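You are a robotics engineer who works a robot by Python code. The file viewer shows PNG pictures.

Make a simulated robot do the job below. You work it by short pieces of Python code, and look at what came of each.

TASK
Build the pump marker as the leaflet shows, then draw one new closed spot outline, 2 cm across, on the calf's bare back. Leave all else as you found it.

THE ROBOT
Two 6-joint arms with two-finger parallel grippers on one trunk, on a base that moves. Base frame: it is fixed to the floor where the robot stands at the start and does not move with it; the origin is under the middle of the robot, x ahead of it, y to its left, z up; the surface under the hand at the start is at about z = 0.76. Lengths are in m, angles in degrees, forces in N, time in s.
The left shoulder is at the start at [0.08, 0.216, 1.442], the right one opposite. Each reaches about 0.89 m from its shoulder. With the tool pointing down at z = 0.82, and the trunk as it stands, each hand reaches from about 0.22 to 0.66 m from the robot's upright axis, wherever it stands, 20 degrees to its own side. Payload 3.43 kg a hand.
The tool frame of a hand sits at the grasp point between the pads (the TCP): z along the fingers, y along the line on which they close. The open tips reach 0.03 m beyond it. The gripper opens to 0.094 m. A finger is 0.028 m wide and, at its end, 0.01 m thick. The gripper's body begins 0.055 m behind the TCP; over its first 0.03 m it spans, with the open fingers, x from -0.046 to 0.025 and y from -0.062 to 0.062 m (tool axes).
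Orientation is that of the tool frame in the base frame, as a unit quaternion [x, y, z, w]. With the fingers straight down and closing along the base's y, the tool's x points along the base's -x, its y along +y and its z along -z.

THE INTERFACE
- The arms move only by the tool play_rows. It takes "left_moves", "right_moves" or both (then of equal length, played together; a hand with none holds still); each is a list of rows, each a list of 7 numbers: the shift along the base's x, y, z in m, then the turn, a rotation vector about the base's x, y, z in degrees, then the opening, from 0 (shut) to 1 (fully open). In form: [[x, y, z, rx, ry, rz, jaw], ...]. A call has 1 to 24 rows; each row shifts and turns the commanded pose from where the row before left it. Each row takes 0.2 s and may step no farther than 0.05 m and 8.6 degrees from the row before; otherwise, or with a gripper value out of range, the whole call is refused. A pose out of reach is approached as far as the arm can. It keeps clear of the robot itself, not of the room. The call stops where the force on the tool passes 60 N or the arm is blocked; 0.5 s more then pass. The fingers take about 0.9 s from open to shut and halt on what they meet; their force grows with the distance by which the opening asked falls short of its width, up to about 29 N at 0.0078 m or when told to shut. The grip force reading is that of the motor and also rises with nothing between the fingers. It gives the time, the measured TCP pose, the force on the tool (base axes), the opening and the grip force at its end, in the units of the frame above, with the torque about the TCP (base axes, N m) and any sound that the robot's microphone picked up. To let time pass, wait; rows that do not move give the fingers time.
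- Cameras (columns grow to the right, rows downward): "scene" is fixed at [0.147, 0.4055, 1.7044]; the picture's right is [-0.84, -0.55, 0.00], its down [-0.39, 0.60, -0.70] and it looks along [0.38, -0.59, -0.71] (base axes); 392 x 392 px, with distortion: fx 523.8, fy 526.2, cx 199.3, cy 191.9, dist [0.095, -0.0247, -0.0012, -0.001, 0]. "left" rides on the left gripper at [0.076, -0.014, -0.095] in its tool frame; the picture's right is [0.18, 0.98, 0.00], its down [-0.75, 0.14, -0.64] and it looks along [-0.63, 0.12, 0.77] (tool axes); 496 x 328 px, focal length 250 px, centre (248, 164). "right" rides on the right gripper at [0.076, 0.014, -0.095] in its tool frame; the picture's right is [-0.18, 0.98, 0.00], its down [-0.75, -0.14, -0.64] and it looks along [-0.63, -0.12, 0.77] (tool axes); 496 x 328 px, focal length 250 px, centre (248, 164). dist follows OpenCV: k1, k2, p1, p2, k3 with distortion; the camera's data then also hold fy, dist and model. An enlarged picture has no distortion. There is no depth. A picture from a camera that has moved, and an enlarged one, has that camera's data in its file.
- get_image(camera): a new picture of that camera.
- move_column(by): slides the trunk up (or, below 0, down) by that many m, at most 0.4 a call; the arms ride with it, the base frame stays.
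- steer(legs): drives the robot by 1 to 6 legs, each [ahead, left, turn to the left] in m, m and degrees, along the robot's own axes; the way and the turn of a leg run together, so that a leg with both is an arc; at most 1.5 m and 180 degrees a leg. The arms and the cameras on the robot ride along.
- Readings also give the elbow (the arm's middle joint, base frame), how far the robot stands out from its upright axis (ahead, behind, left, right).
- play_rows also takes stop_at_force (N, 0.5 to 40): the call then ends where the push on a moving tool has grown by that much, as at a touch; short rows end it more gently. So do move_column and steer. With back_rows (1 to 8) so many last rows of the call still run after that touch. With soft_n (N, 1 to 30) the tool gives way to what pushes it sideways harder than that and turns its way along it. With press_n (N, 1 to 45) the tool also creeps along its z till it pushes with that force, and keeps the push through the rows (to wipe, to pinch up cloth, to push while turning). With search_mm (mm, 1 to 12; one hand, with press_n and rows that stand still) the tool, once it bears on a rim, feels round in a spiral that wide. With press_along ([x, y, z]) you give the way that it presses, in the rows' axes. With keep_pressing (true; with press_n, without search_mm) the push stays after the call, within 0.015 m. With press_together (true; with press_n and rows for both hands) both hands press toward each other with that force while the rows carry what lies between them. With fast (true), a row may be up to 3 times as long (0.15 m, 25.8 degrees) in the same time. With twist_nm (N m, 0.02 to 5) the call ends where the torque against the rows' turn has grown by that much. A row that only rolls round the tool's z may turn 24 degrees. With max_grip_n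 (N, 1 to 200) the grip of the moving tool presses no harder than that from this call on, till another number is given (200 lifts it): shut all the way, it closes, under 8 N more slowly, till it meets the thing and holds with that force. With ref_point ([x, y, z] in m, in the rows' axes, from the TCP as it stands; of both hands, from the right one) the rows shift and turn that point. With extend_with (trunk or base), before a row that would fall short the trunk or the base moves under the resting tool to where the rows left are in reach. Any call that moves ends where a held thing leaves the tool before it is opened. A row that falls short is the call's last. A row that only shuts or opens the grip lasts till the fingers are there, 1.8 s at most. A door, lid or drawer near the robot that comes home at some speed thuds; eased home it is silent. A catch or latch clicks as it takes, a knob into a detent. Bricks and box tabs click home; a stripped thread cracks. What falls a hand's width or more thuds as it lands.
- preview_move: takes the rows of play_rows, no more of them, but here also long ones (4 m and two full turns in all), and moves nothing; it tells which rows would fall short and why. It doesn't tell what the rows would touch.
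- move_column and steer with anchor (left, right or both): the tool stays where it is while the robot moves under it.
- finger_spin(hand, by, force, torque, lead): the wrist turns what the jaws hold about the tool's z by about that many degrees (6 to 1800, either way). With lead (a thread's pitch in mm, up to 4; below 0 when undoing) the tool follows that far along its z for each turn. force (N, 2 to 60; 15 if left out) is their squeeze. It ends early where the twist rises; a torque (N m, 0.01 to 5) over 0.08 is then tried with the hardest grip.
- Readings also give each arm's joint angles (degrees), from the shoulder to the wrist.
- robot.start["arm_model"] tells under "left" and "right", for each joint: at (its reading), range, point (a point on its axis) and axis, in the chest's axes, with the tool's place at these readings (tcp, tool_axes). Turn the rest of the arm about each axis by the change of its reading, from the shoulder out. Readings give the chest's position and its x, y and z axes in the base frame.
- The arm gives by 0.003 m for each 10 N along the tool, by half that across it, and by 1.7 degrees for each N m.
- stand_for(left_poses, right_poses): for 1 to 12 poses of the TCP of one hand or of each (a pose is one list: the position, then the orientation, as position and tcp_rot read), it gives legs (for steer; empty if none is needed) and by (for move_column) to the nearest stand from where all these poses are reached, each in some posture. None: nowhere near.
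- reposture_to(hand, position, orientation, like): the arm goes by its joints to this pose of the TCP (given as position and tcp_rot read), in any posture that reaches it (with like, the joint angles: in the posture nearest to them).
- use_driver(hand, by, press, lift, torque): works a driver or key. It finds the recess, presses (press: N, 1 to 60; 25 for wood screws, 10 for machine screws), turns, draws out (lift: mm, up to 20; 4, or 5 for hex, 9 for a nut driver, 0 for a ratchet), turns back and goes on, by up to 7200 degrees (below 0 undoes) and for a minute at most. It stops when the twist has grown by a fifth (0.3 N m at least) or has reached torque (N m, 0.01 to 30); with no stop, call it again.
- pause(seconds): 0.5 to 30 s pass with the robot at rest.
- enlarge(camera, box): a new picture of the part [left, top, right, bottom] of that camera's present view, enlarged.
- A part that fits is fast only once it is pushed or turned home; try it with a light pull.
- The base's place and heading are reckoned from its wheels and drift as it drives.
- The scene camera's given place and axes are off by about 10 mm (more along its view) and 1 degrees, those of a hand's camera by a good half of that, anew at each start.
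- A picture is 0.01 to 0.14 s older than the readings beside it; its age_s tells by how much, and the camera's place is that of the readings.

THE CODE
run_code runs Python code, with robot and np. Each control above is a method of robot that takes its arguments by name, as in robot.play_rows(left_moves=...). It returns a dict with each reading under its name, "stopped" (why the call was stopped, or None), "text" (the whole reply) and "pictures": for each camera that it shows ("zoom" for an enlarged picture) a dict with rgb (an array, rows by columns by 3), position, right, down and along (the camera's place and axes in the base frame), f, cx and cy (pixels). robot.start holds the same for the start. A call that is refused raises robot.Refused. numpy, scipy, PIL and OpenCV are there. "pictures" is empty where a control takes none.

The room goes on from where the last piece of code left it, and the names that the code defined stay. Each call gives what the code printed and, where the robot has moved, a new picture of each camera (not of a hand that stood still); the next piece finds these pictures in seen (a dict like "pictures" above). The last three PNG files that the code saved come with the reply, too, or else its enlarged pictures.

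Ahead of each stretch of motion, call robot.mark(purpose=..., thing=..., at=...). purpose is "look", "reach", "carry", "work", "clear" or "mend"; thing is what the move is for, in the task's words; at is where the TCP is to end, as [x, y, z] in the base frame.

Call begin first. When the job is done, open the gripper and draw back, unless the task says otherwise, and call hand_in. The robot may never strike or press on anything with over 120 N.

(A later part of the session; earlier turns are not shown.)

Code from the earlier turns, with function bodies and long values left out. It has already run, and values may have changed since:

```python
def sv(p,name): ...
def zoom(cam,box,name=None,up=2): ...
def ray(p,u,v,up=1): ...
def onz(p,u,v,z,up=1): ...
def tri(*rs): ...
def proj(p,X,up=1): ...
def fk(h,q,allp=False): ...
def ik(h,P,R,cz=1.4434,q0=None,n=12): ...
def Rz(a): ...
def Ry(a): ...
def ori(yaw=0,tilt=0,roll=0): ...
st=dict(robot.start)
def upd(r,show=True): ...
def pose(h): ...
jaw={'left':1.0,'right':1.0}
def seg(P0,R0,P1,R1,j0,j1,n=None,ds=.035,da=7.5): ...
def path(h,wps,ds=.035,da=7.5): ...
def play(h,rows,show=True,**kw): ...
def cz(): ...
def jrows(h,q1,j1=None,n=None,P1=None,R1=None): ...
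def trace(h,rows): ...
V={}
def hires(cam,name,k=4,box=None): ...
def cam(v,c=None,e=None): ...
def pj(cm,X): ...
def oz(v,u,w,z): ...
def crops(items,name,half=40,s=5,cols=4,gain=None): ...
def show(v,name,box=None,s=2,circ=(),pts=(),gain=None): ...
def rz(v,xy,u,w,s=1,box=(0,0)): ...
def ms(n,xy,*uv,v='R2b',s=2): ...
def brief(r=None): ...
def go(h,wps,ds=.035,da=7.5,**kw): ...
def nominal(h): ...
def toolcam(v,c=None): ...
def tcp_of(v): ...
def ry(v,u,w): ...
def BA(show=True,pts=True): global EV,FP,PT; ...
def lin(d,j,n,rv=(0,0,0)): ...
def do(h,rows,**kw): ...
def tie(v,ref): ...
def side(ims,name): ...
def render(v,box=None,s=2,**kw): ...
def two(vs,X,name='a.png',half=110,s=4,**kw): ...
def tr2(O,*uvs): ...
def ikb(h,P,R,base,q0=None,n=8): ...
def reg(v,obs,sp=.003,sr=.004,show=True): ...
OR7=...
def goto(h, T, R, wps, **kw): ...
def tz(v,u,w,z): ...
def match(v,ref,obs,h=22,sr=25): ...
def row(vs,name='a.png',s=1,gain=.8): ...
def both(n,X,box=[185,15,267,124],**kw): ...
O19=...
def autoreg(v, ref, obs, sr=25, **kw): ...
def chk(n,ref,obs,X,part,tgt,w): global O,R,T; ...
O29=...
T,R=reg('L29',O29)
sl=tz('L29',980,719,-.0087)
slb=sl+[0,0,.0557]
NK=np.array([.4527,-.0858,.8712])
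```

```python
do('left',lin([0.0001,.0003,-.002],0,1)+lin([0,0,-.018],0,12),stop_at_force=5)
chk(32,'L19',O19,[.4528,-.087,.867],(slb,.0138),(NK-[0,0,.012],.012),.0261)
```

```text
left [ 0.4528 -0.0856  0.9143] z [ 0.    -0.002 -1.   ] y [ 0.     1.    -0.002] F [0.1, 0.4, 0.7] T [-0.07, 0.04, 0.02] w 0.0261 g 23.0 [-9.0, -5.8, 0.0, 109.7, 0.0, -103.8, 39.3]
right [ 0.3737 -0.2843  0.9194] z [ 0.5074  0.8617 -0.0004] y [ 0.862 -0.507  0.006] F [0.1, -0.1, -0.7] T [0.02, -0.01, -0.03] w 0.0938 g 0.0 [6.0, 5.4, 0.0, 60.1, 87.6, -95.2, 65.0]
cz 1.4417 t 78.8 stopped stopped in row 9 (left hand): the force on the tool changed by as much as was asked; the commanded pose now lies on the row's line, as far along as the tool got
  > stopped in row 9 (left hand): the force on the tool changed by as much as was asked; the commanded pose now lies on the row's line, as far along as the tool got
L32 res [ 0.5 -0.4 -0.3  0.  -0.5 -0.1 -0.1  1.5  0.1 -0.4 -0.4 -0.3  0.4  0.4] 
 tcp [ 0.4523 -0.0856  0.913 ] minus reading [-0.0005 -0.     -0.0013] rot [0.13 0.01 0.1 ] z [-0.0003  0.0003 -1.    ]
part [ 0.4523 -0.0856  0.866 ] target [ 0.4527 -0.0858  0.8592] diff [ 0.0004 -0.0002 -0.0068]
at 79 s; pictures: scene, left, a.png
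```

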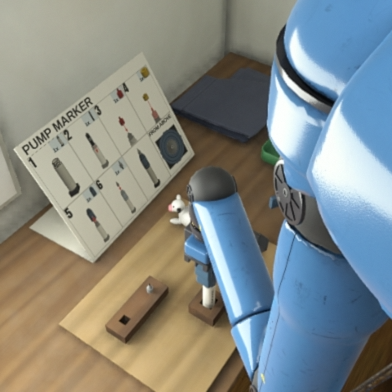

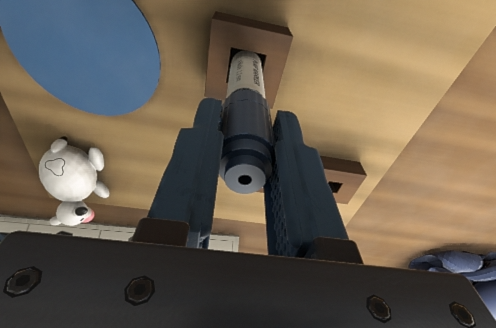

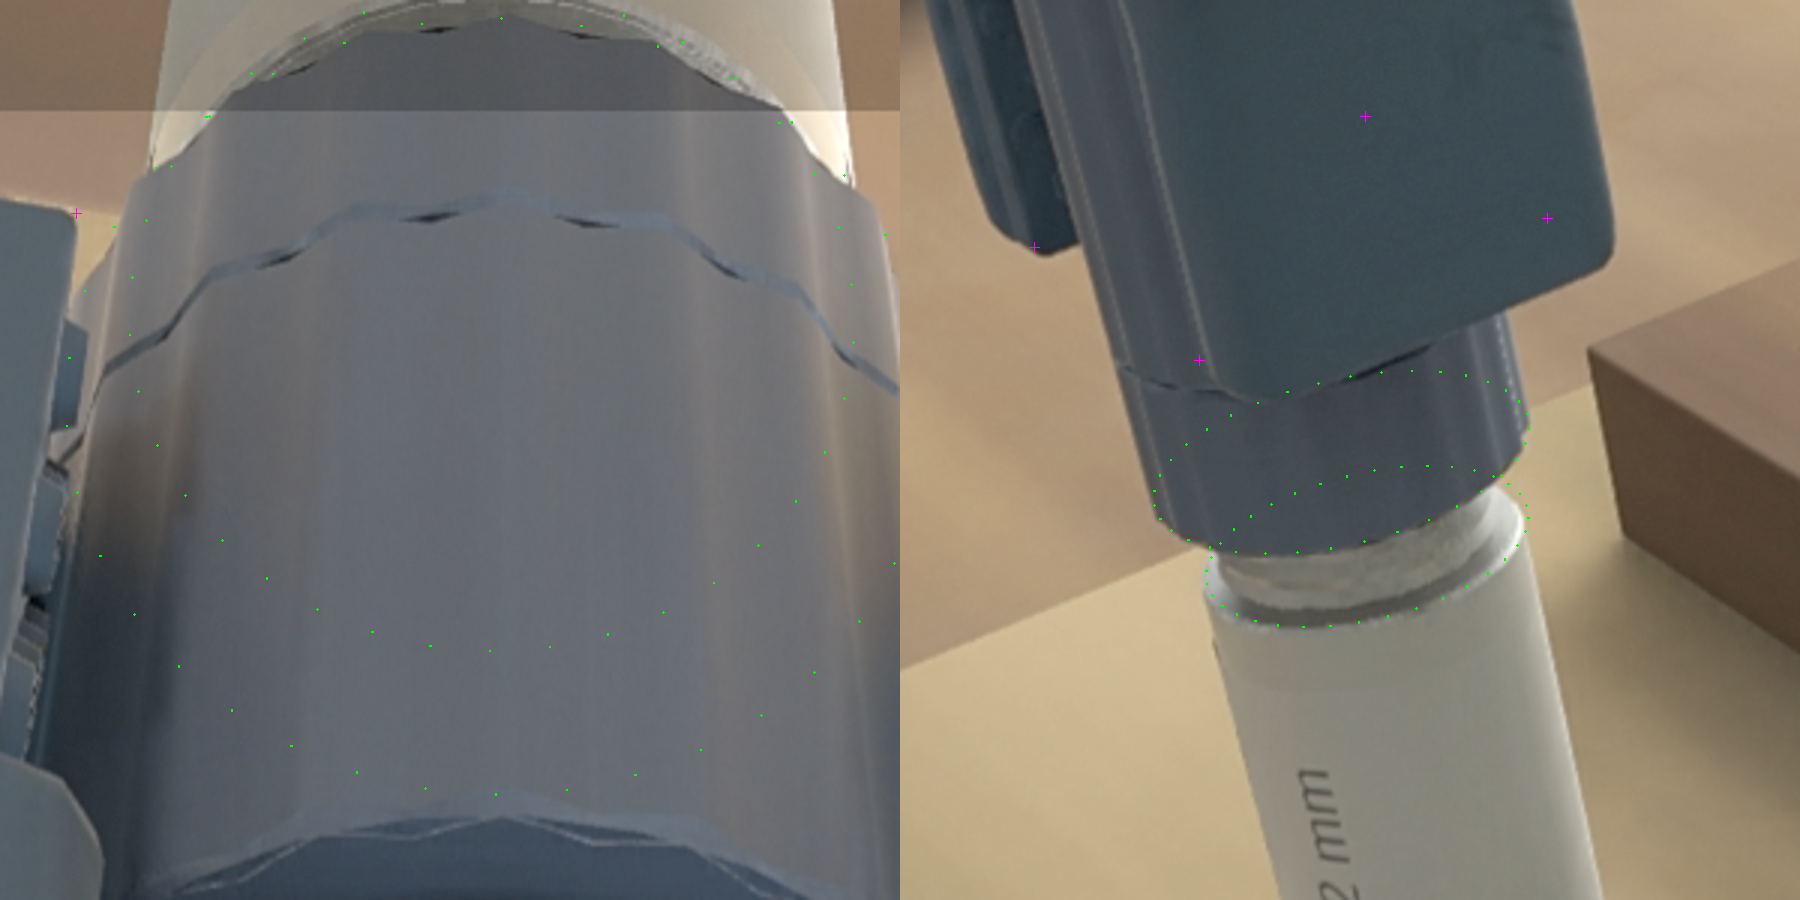

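```python
robot.mark(purpose='work',thing='blue sleeve',at=[.453,-.0856,.907])
do('left',lin([0,0,0],0,8,rv=(0,0,-120)),press_n=4,twist_nm=.15)
RB=[185,45,267,200]
hires('right','R33b',k=6,box=RB); hires('right','R33'); reg('R33',match('R33','R7',OR7)); tie('R33b','R33')
two(['R32b','R33b'],[.4528,-.087,.867],half=110,s=4,gain=.7,circ=[([.4525,-.0857,.866],.0138),(NK-[0,0,.012],.012)])
```

```text
left [ 0.453  -0.0855  0.9121] z [-0.0007 -0.0027 -1.    ] y [ 0.862 -0.508  0.001] F [0.1, -0.2, 2.6] T [0.03, -0.01, 0.02] w 0.0261 g 22.2 [-8.9, -5.7, 0.0, 109.5, 0.2, -103.7, -81.3]
right [ 0.3734 -0.2842  0.9194] z [ 0.5074  0.8617 -0.0004] y [ 0.862 -0.507  0.006] F [-0.2, -0.3, 0.7] T [0.0, -0.02, -0.01] w 0.0938 g 0.0 [6.0, 5.4, 0.0, 60.1, 87.6, -95.2, 65.0]
cz 1.4417 t 80.9 stopped None
R33 res [ 0.9 -1.5 -0.8  0.1  0.2  0.2 -0.2 -0.  -0.1  0.6 -0.1  1.   0.6  0.3
  1.  -0.8 -0.5 -1.1  0.2  0.2 -0.2  1.  -1.  -1.1  0.2  0.2  0.3 -0.3
 -0.4  0.2] 
 tcp [ 0.3715 -0.2851  0.9182] minus reading [-0.0019 -0.0009 -0.0012] rot [ 0.12  0.02 -0.04] z [0.508  0.8614 0.0014]
at 81 s; pictures: scene, left, a.png
```

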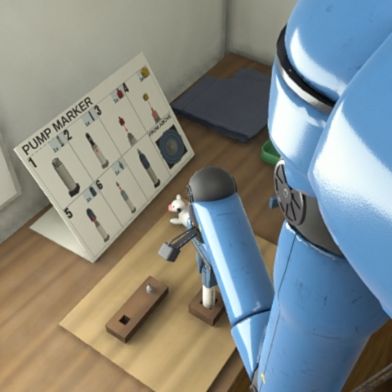

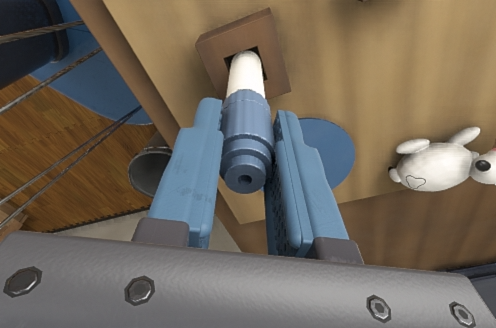

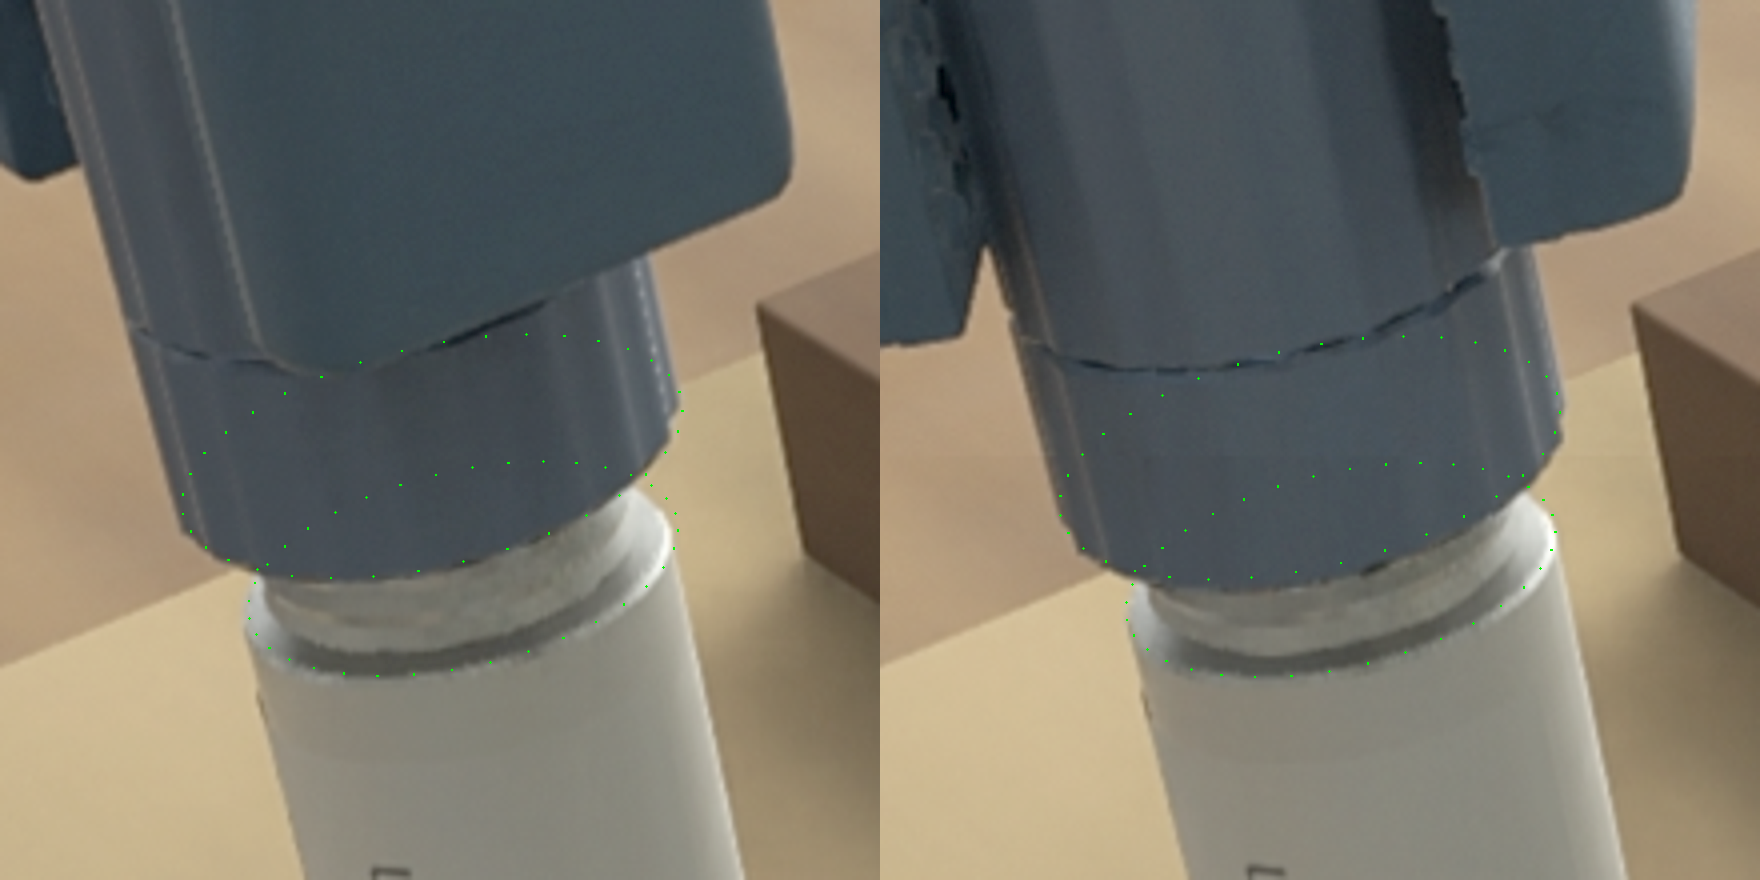

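```python
r=robot.finger_spin(hand='left',by=1260,force=15,torque=.2,lead=2.2); upd(r,False); brief(r); jaw['left']=st['left_width']/.094
hires('right','R34b',k=6,box=RB); hires('right','R34'); reg('R34',match('R34','R7',OR7)); tie('R34b','R34')
two(['R33b','R34b'],[.4528,-.087,.867],half=110,s=4,gain=.7,circ=[([.4525,-.0857,.8592],.0138)])
```

```text
left [ 0.4535 -0.0862  0.9068] z [ 0.0013  0.0025 -1.    ] y [ 0.601 -0.799 -0.001] F [0.8, -1.1, -0.7] T [0.03, -0.02, 0.0] w 0.0414 g 0.1 [-9.1, -5.9, 0.0, 108.6, -0.2, -102.7, -103.7]
right [ 0.3737 -0.2843  0.9193] z [ 0.5085  0.8611 -0.001 ] y [ 0.861 -0.508  0.008] F [-1.2, -0.8, -0.2] T [-0.01, 0.0, 0.01] w 0.0938 g 0.0 [6.0, 5.4, 0.0, 60.1, 87.6, -95.2, 65.0]
cz 1.4417 t 126.1 stopped the twist at the wrist rose to the torque asked for
  > fingers rolled: 950.0
  > strokes: 7
  > stopped: the twist at the wrist rose to the torque asked for
R34 res [ 0.9 -1.6 -1.   0.1 -0.2  0.1 -0.1  0.7 -0.1  1.   0.2 -0.4  1.1 -0.5
 -0.4 -1.   0.6  0.9 -0.2  0.9 -0.8 -0.9  0.2  0.3  0.7 -0.2 -0.7  0.2] 
 tcp [ 0.3717 -0.2854  0.9181] minus reading [-0.002  -0.0011 -0.0012] rot [0.22 0.07 0.04] z [0.5079 0.8614 0.0016]
at 126 s; pictures: scene, left, a.png
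```

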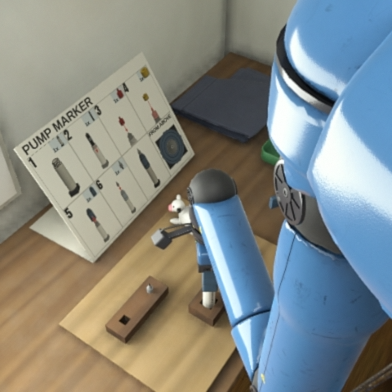

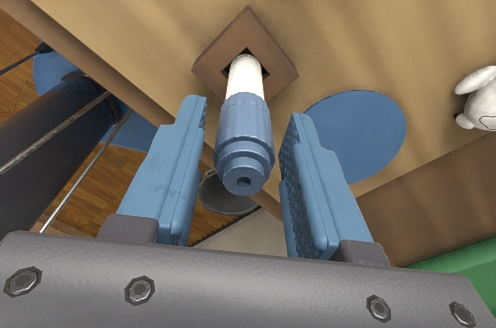

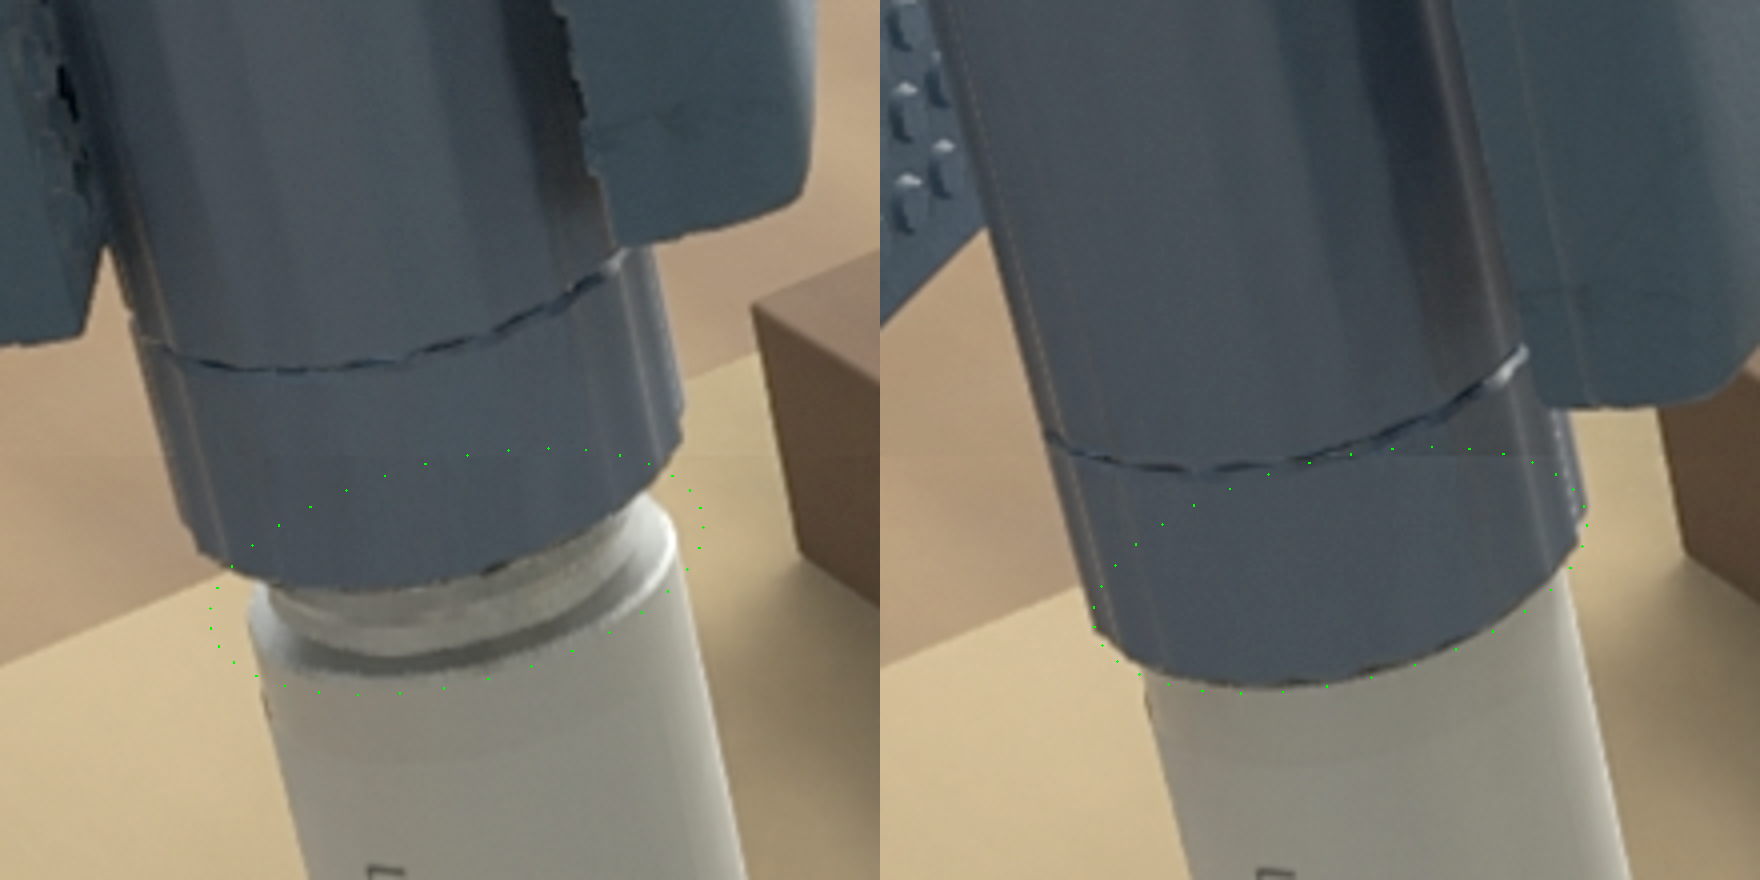

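```python
RN=ori(-113); T,R=pose('left'); T=T+[-.0008,-.0004,0]
robot.mark(purpose='clear',thing='blue sleeve',at=[.4535,-.086,.955])
play('left',lin([0,0,.048],.44,3),False); T=T+[0,0,.048]
robot.mark(purpose='reach',thing='nib',at=[.568,-.0415,.824])
goto('left',T,R,[([.50,-.068,.945],ori(-128),.36),([.558,-.045,.885],RN,.3),([*PT['nib'][:2],.846],RN,.3,3)])
hires('left','L35'); sv(V['L35'],'a.png')
hires('right','R35'); hires('right','R35b',k=6,box=[185,30,350,139]); reg('R35',match('R35','R7',OR7)); tie('R35b','R35'); show('R35b','b.png',s=2)
```

```text
left [ 0.57   -0.0409  0.8469] z [-0.0028  0.0006 -1.    ] y [ 0.922 -0.388 -0.003] F [-0.7, 0.2, 0.3] T [0.02, 0.01, -0.01] w 0.0283 g 0.1 [6.7, 6.3, 0.0, 84.1, 0.0, -90.5, -89.4]
right [ 0.3738 -0.2842  0.9193] z [ 0.5047  0.8633 -0.0016] y [ 0.863 -0.505  0.006] F [0.4, -0.5, 0.4] T [-0.02, -0.01, -0.01] w 0.0938 g 0.1 [6.0, 5.4, 0.0, 60.1, 87.6, -95.2, 65.0]
cz 1.4417 t 129.4 stopped None
R35 res [ 0.9 -1.6 -0.3  0.6 -0.2  0.3  0.   0.4 -0.2  1.1  0.8 -0.3 -0.5 -1.1
  0.3  0.1  0.2  0.5 -1.  -0.7  0.7 -0.1 -0.6  0.1] 
 tcp [ 0.372  -0.2855  0.9178] minus reading [-0.0018 -0.0013 -0.0015] rot [ 0.25 -0.01 -0.2 ] z [0.5076 0.8616 0.0022]
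at 129 s; pictures: scene, left, a.png, b.png
```

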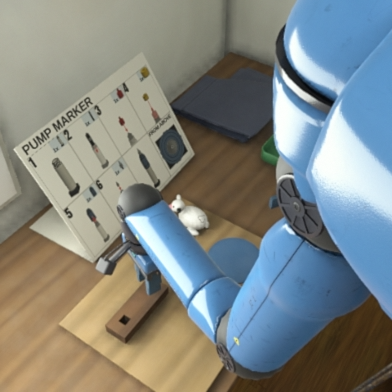

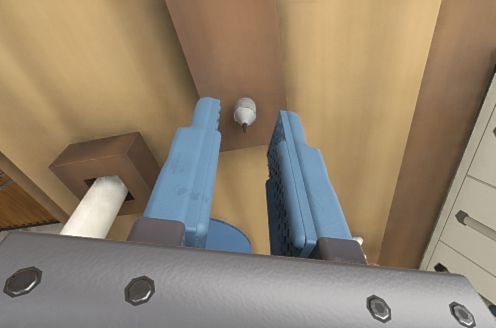

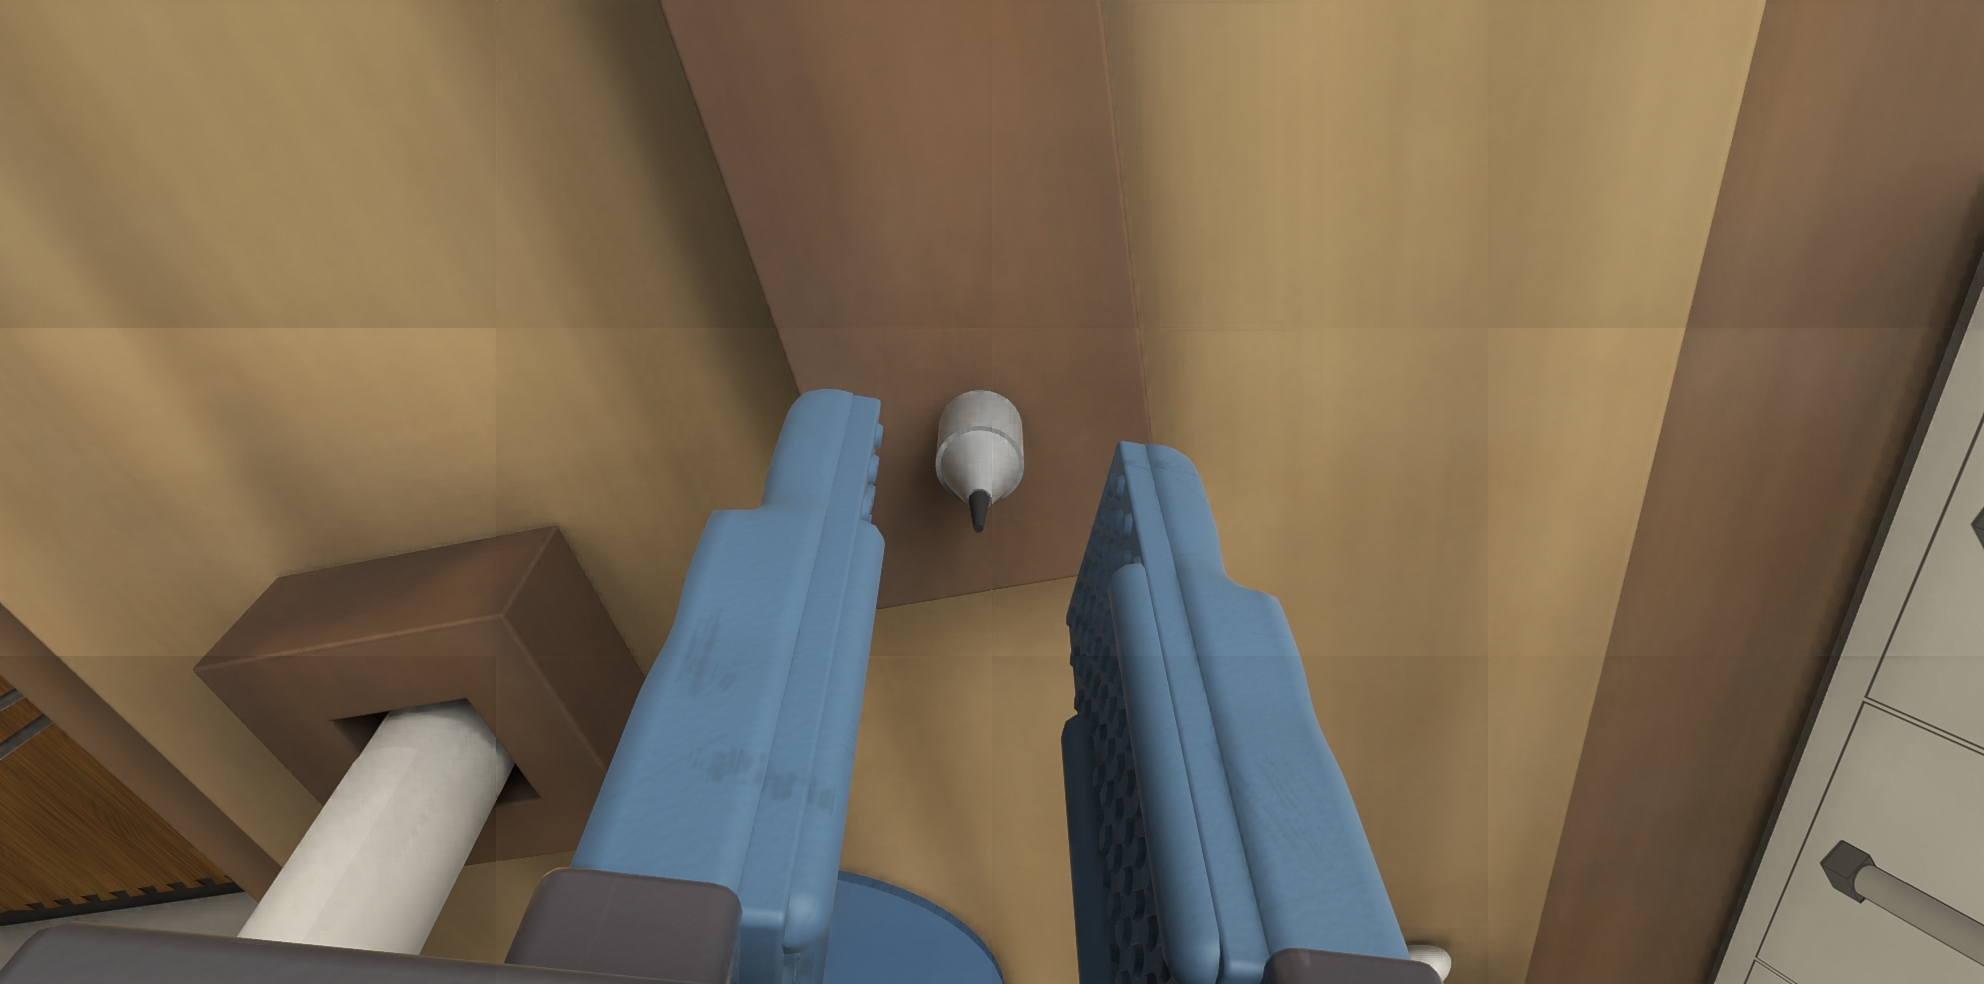

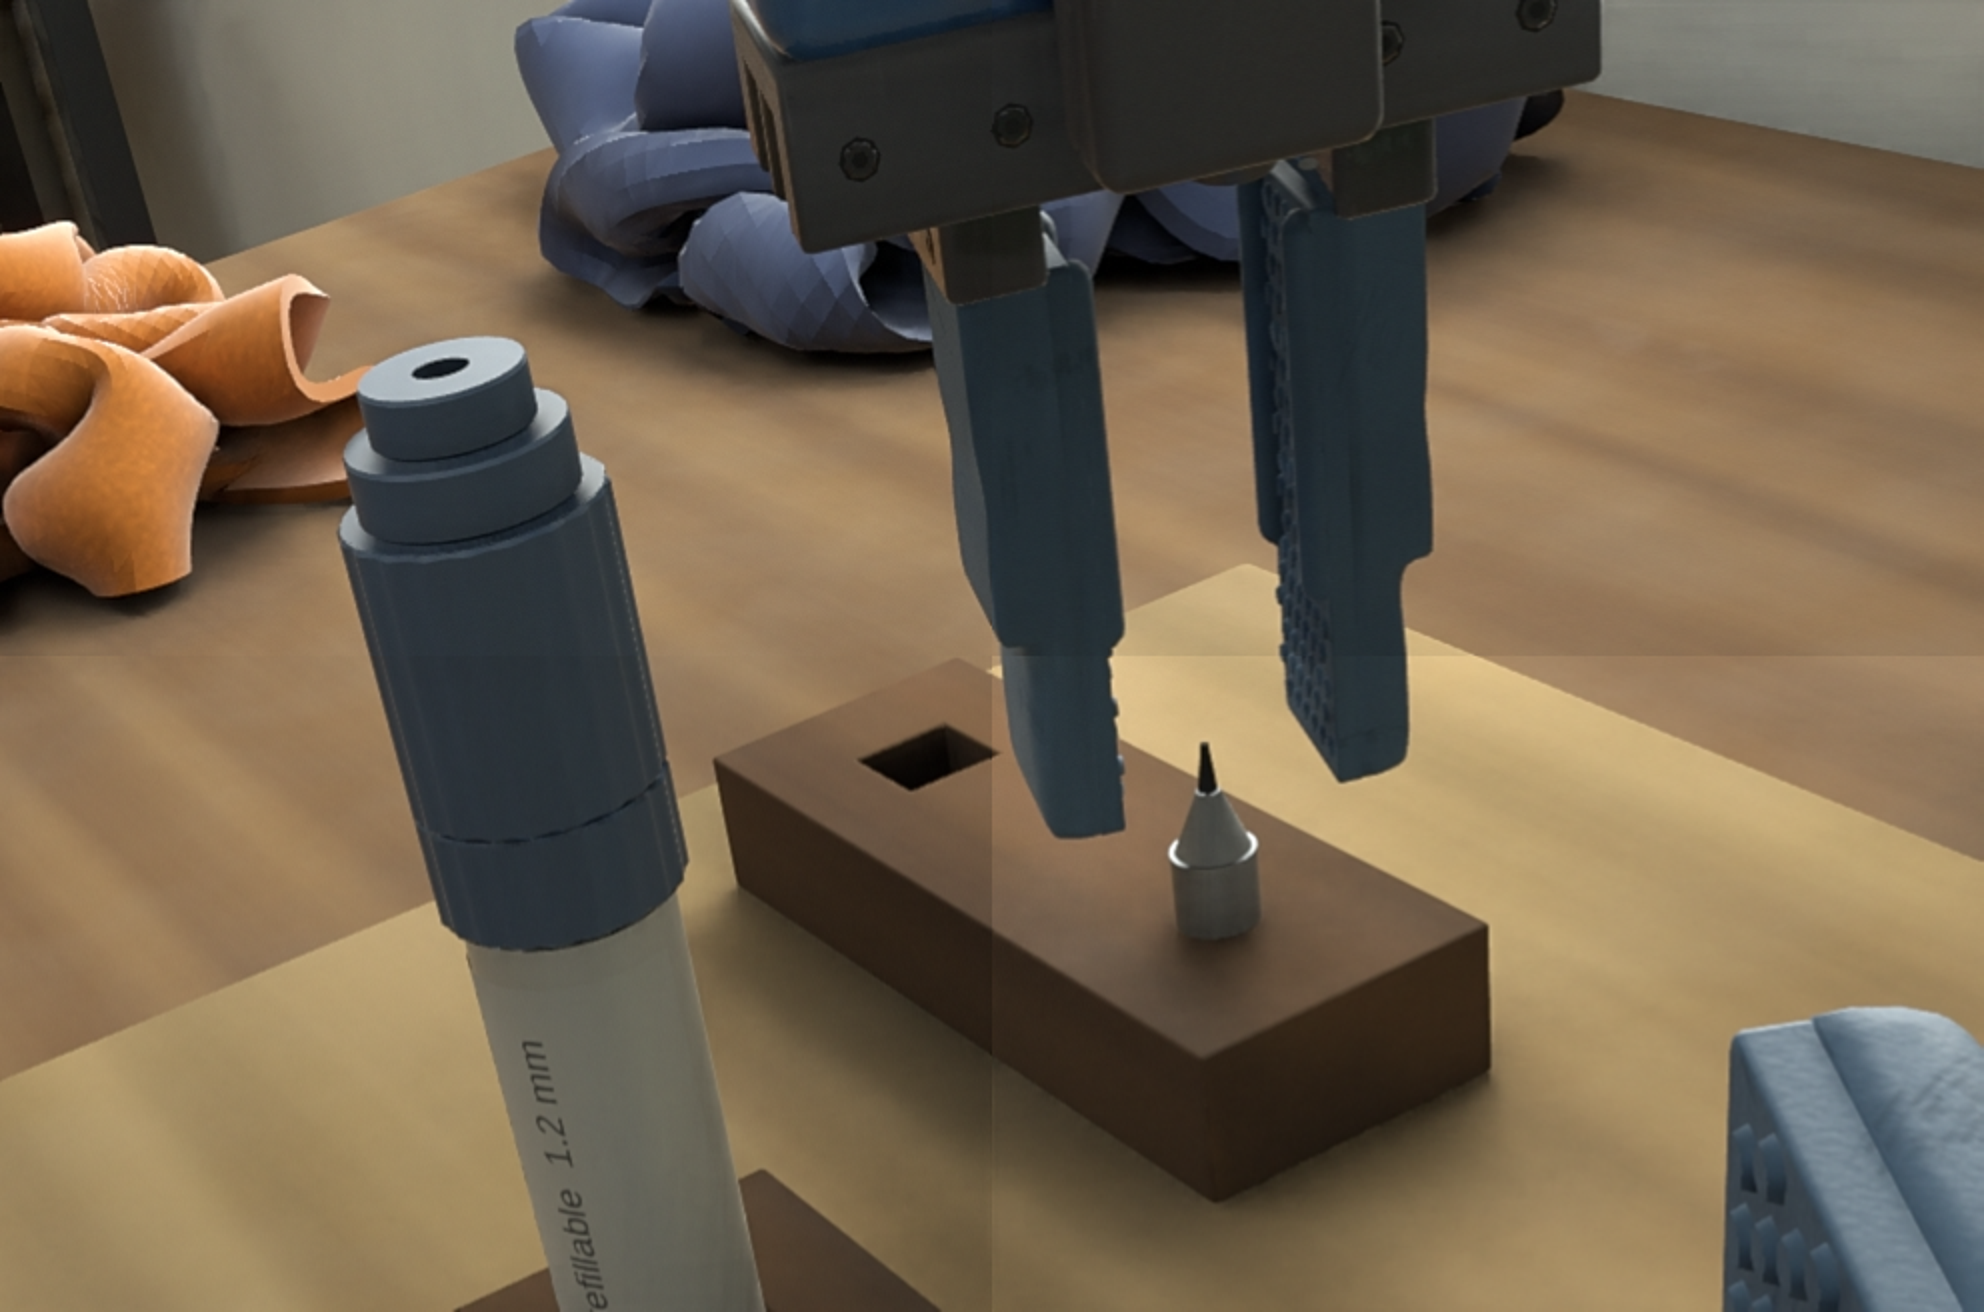

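```python
T,R=reg('L35',dict(nib=(978.5,527),Ft=(193,668),Fb=(279,578),Et=(502,613),d56=(1864,700),d67=(1756,959)),sr=.002)
d=np.array([*PT['nib'][:2],.8240])-T; print(d); assert np.abs(d[:2]).max()<.003 and -.026<d[2]<-.02
do('left',lin(d,.26,3)+lin([0,0,0],.26,1)+lin([0,0,0],0,2),max_grip_n=200)
HB=[205,55,287,164]; TN=T+d
hires('left','L36b',k=6,box=HB); hires('right','R36b',k=6,box=[245,30,327,139]); row(['L36b','R36b'],s=1.5)
```

```text
L35 res [-0.2  0.9 -0.3 -0.9 -0.6  0.3  1.7 -0.1  0.6 -0.3 -0.6 -0.3] 
 tcp [ 0.5679 -0.042   0.8465] minus reading [-0.0021 -0.0011 -0.0004] rot [ 0.2  -0.1   0.02] z [-0.0011  0.004  -1.    ]
[-0.0005  0.0001 -0.0225]
left [ 0.5673 -0.0421  0.8225] z [-0.0055  0.0011 -1.    ] y [ 0.922 -0.388 -0.006] F [0.3, -0.1, 0.4] T [0.0, 0.01, 0.01] w 0.0108 g 28.6 [6.6, 6.8, 0.0, 79.4, 0.0, -86.4, -89.3]
right [ 0.3736 -0.2842  0.9193] z [ 0.5074  0.8617 -0.0018] y [ 0.862 -0.507  0.009] F [0.9, 0.8, 0.9] T [0.01, 0.02, -0.02] w 0.0938 g 0.1 [6.0, 5.4, 0.0, 60.1, 87.6, -95.2, 65.0]
cz 1.4417 t 131.3 stopped None
at 131 s; pictures: scene, left, a.png
```

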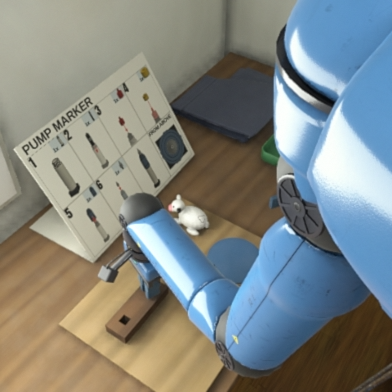

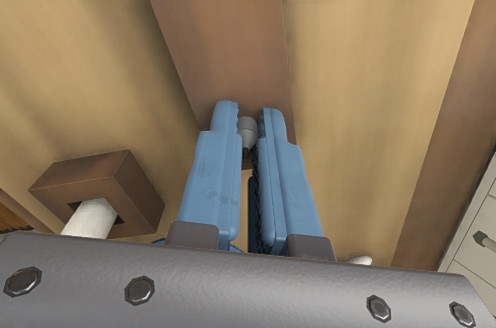

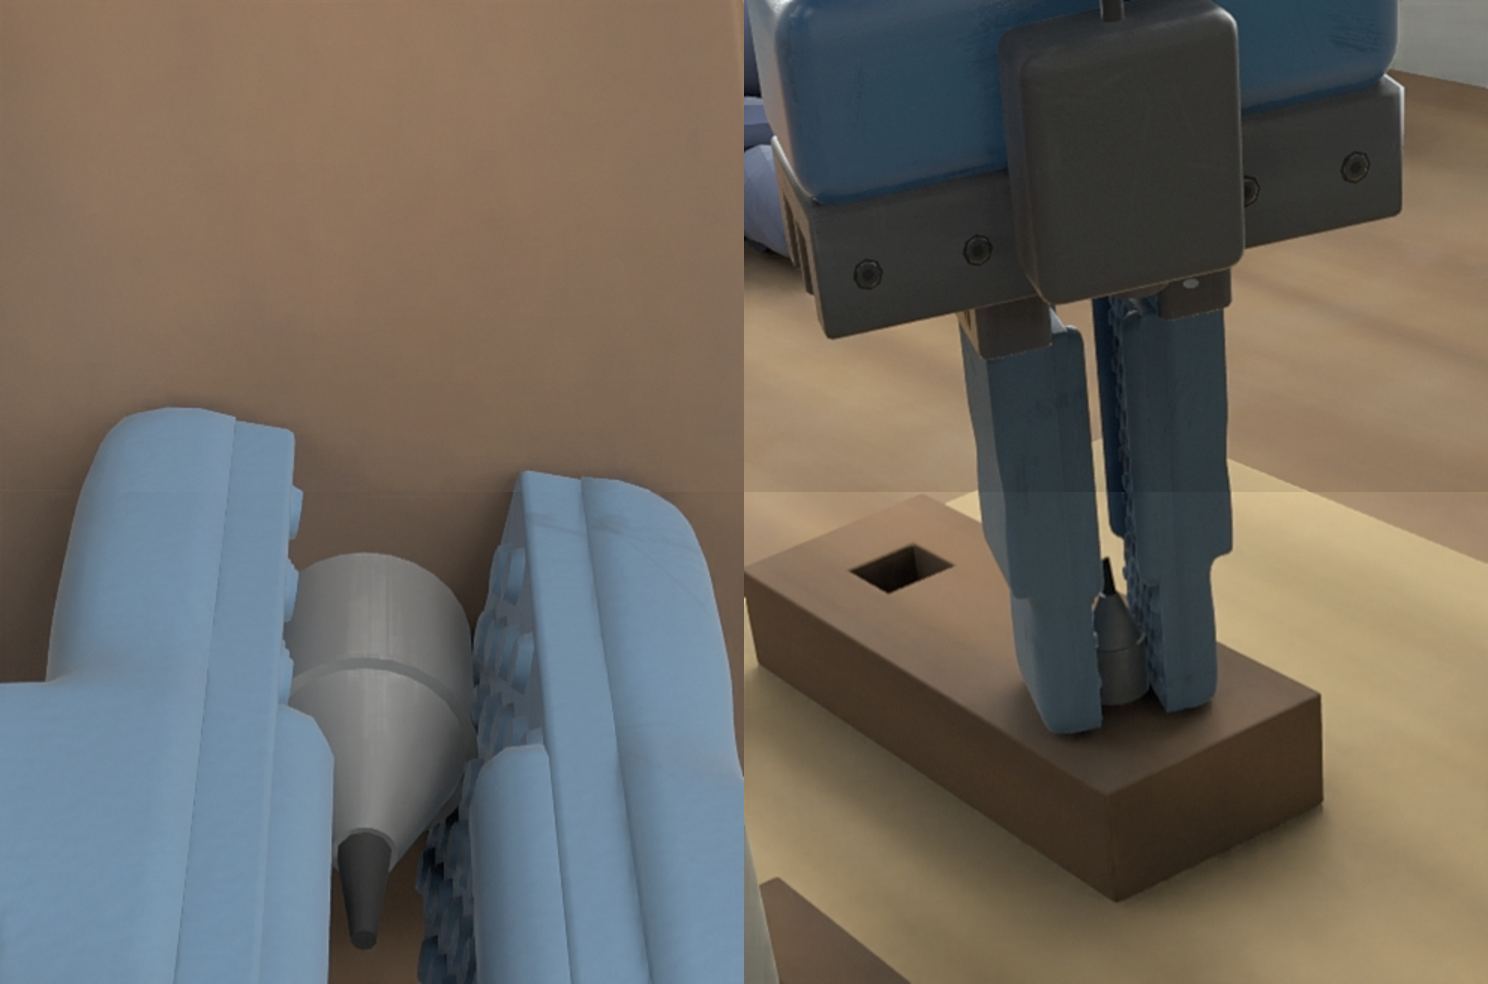

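```python
ms('hole',[.4528,-.0858],(441,368),v='R35b')
robot.mark(purpose='carry',thing='nib',at=[.4535,-.0855,.947])
T=TN+[-.0005,-.0003,-.0008]
goto('left',T,RN,[(T+[0,0,.03],RN,0,2),([.535,-.055,.935],RN,0),([.495,-.072,.967],RN,0),([.4530,-.0857,.964],RN,0,3)])
O=both(37,np.array([.4528,-.0857,.92]),box=[185,0,267,109])
```

```text
hole [(-0.1, 0.9155)]
left [ 0.4506 -0.0856  0.964 ] z [-0.0011  0.0017 -1.    ] y [ 0.922 -0.388 -0.002] F [0.0, 0.1, -0.1] T [-0.02, 0.03, 0.0] w 0.0108 g 28.9 [-9.3, -4.2, 0.0, 117.4, -0.1, -113.2, -73.5]
right [ 0.3733 -0.2842  0.9195] z [ 0.5085  0.8611 -0.001 ] y [ 0.861 -0.508  0.008] F [0.2, -0.1, -0.1] T [-0.02, -0.01, -0.03] w 0.0938 g 0.1 [6.0, 5.4, 0.0, 60.1, 87.6, -95.2, 65.0]
cz 1.4417 t 133.8 stopped None
at 134 s; pictures: scene, left, b.png, a.png
```

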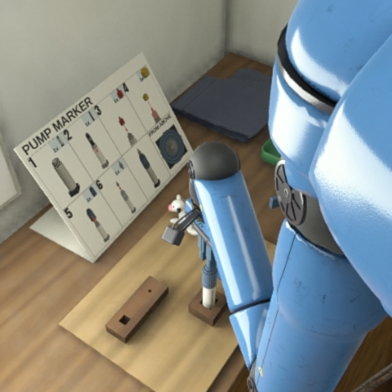

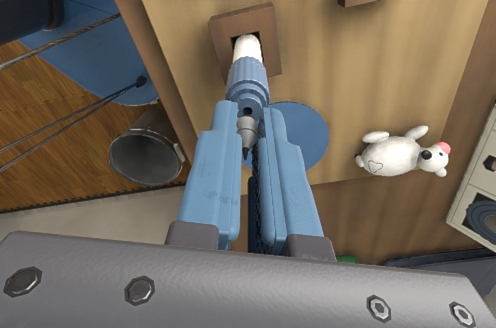

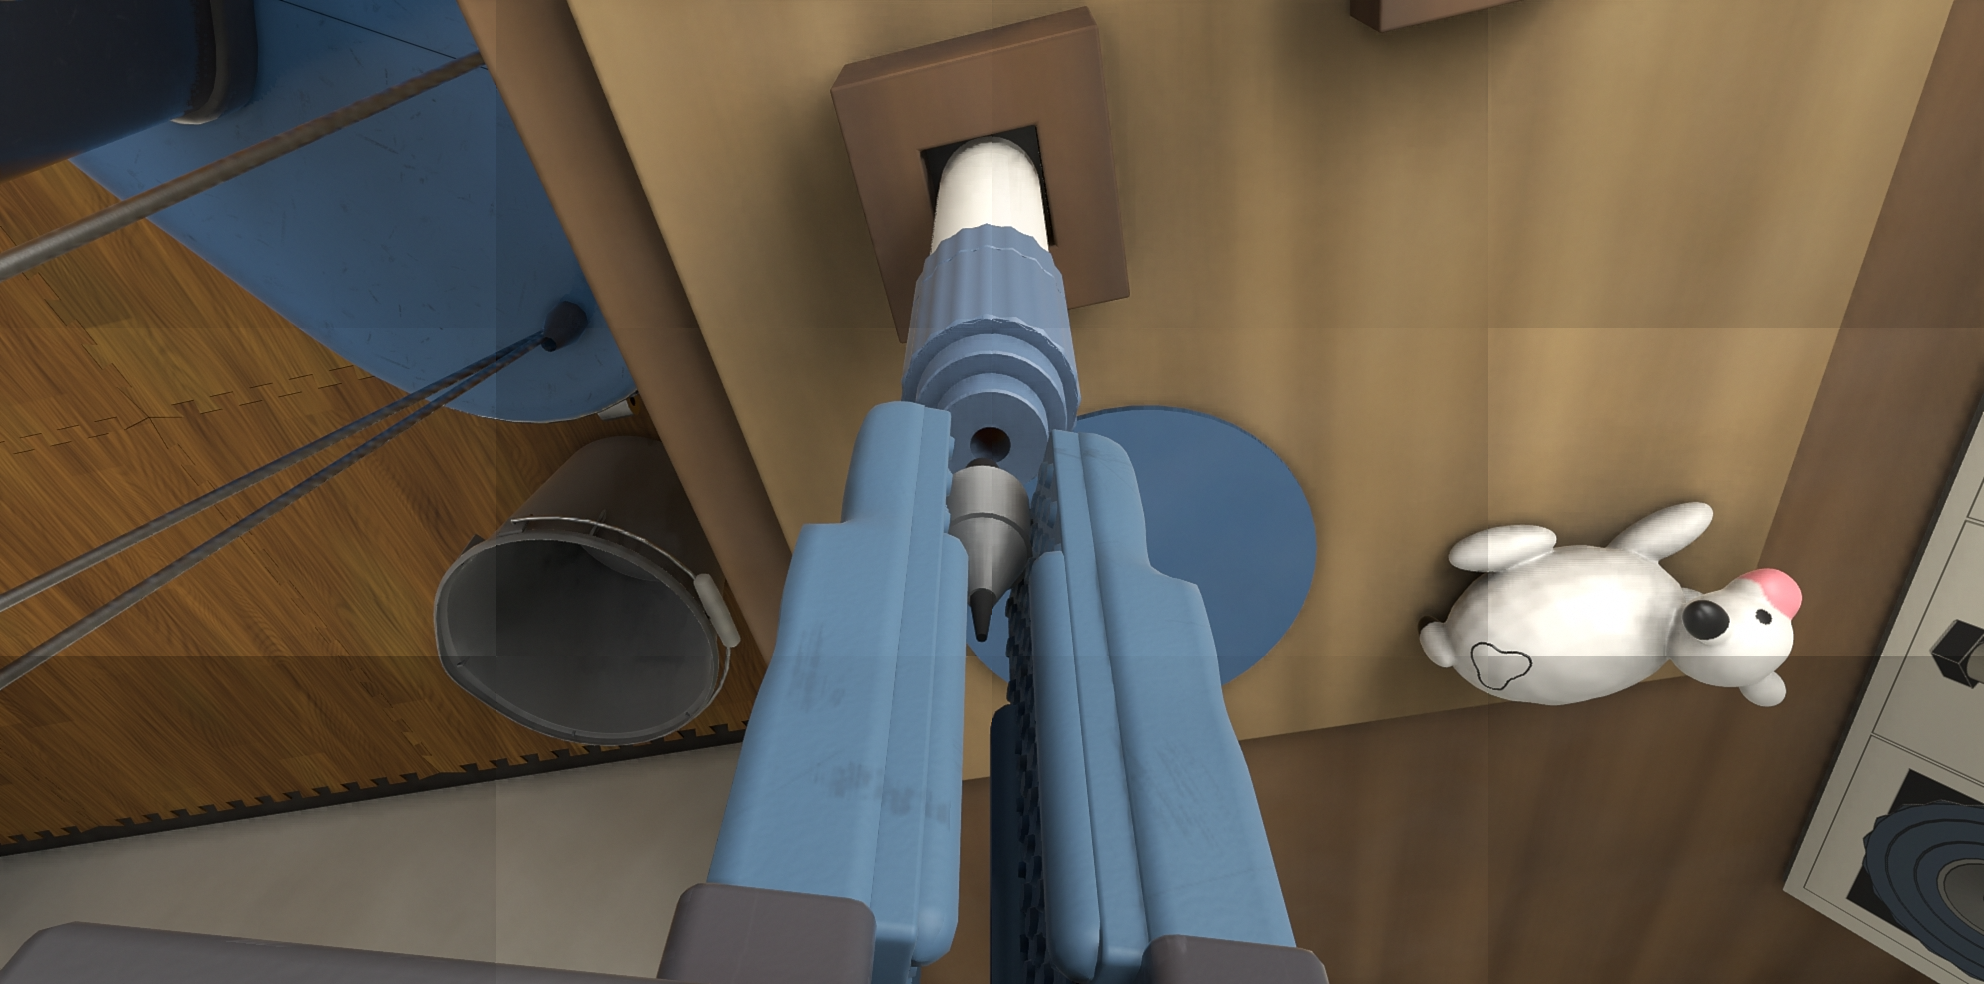

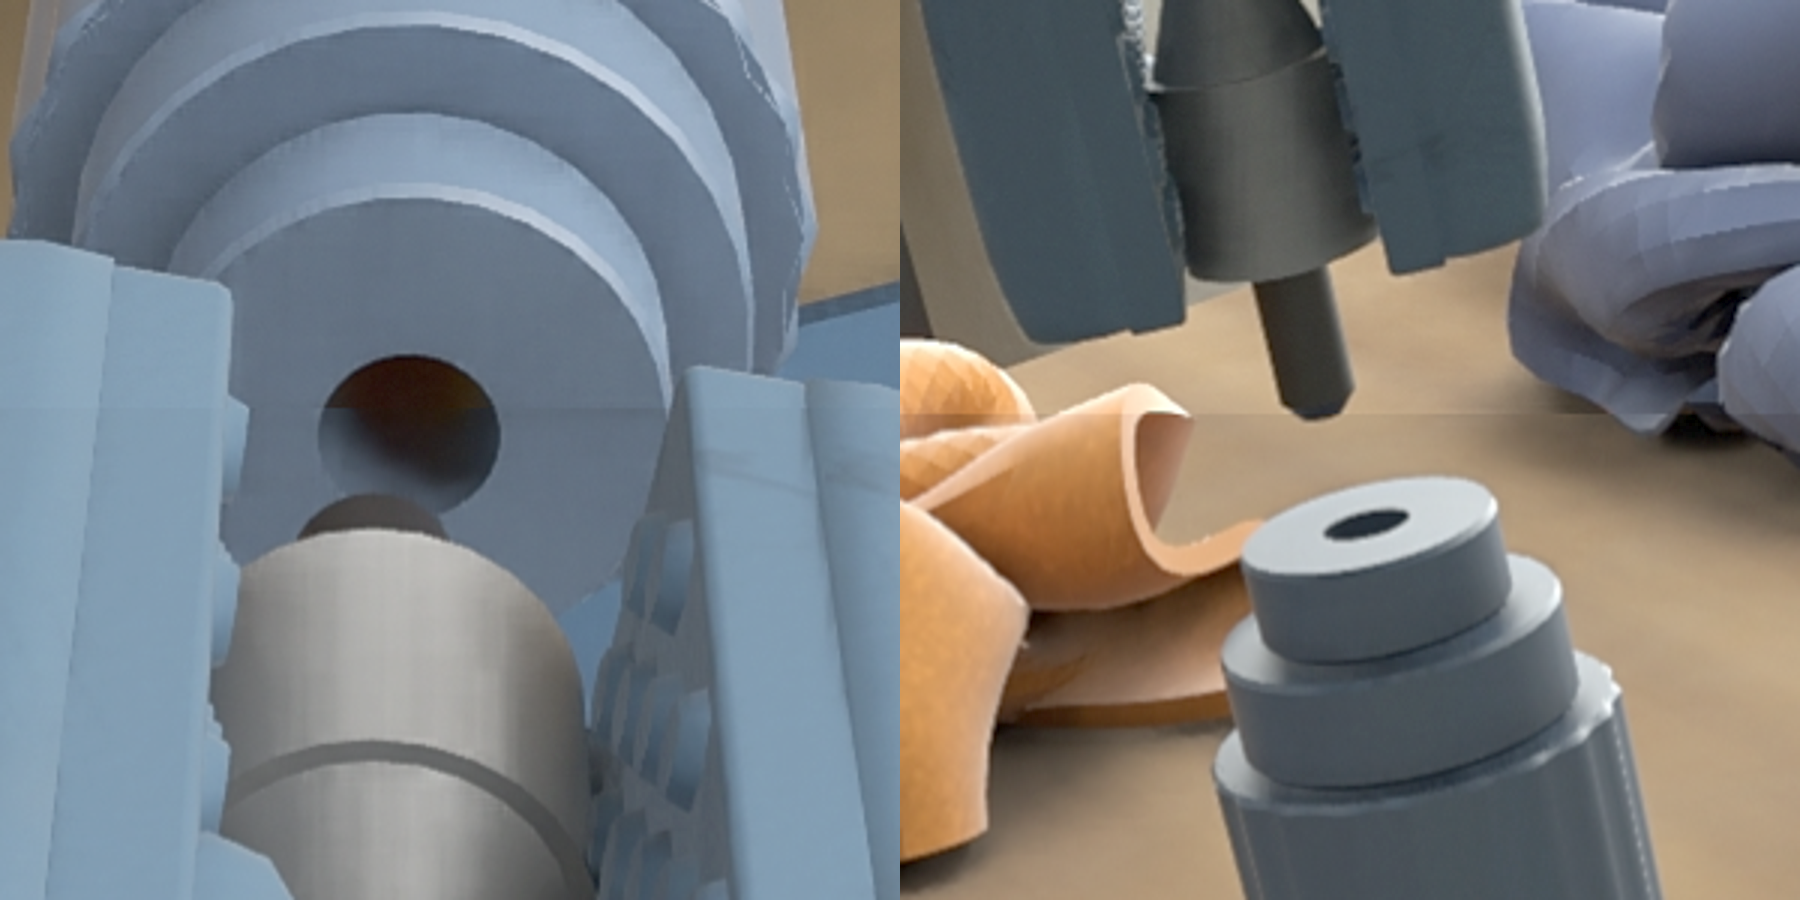

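```python
O37=dict(Ft=(830,89),Fb=(845,65),Et=(1097,23),Ht=(1130,296),At=(1382,31),Ab=(1350,14),d78=(1871,735),lfR=(1805,887),d67=(1968,518))
T,R=reg('L37',O37); tie('L37b','L37')
hole,e=tr2(O,(409,435),(1367,525)); sh,e2=tr2(O,(372,567),(1318,394)); print(hole,e,sh,e2); shT=R.T@(sh-T); print(shT); d=hole-sh; print(d)
assert np.abs(d[:2]).max()<.003 and -.012<d[2]<-.006
do('left',lin([d[0]*.8,d[1]*.8,d[2]+.0035],0,3))
def both(n,X,box=[185,0,267,109],**kw):
    hires('left',f'L{n}'); hires('left',f'L{n}b',k=6,box=HB); hires('right',f'R{n}'); hires('right',f'R{n}b',k=6,box=box)
    sv(V[f'L{n}'],'b.png'); reg(f'R{n}',match(f'R{n}','R7',OR7),show=False); tie(f'R{n}b',f'R{n}')
    return two([f'L{n}b',f'R{n}b'],X,half=150,s=3,gain=.7,**kw)
chk(38,'L37',O37,[.4528,-.0857,.92],(shT,.0025),(hole,.00285),.0108)
```

```text
L37 res [ 0.7 -1.5 -0.7  0.9  0.8  0.7 -1.5  0.4 -0.9 -0.3  2.2 -1.6  0.1  0.5
  2.  -3.  -1.3  1.5] 
 tcp [ 0.4511 -0.0862  0.9641] minus reading [ 0.0005 -0.0006  0.0001] rot [ 0.06 -0.15  0.01] z [ 0.0016  0.0028 -1.    ]
[ 0.4523 -0.0864  0.9156] [0.0001, 0.0001] [ 0.4512 -0.0861  0.9241] [0.0001, 0.0001]
[-0.    0.    0.04]
[ 0.0011 -0.0003 -0.0085]
left [ 0.4534 -0.0845  0.96  ] z [-0.0011  0.0017 -1.    ] y [ 0.922 -0.388 -0.002] F [0.3, -0.6, 0.1] T [0.02, 0.02, 0.0] w 0.0108 g 28.9 [-8.9, -4.3, 0.0, 116.6, -0.1, -112.2, -73.8]
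right [ 0.3737 -0.2843  0.9193] z [ 0.5085  0.8611 -0.001 ] y [ 0.861 -0.508  0.008] F [0.6, 0.1, 0.0] T [-0.02, 0.0, 0.02] w 0.0938 g 0.2 [6.0, 5.4, 0.0, 60.1, 87.6, -95.2, 65.0]
cz 1.4417 t 134.7 stopped None
L38 res [ 0.4 -1.8 -0.3  0.1  0.7  0.7 -1.5  0.5 -0.1 -0.1 -0.4  1.1  1.2 -2.9] 
 tcp [ 0.4529 -0.0851  0.9581] minus reading [-0.0005 -0.0006 -0.0019] rot [ 0.02 -0.12  0.04] z [ 0.001  0.002 -1.   ]
part [ 0.453  -0.0851  0.9181] target [ 0.4523 -0.0864  0.9156] diff [-0.0007 -0.0013 -0.0025]
at 135 s; pictures: scene, left, a.png
```

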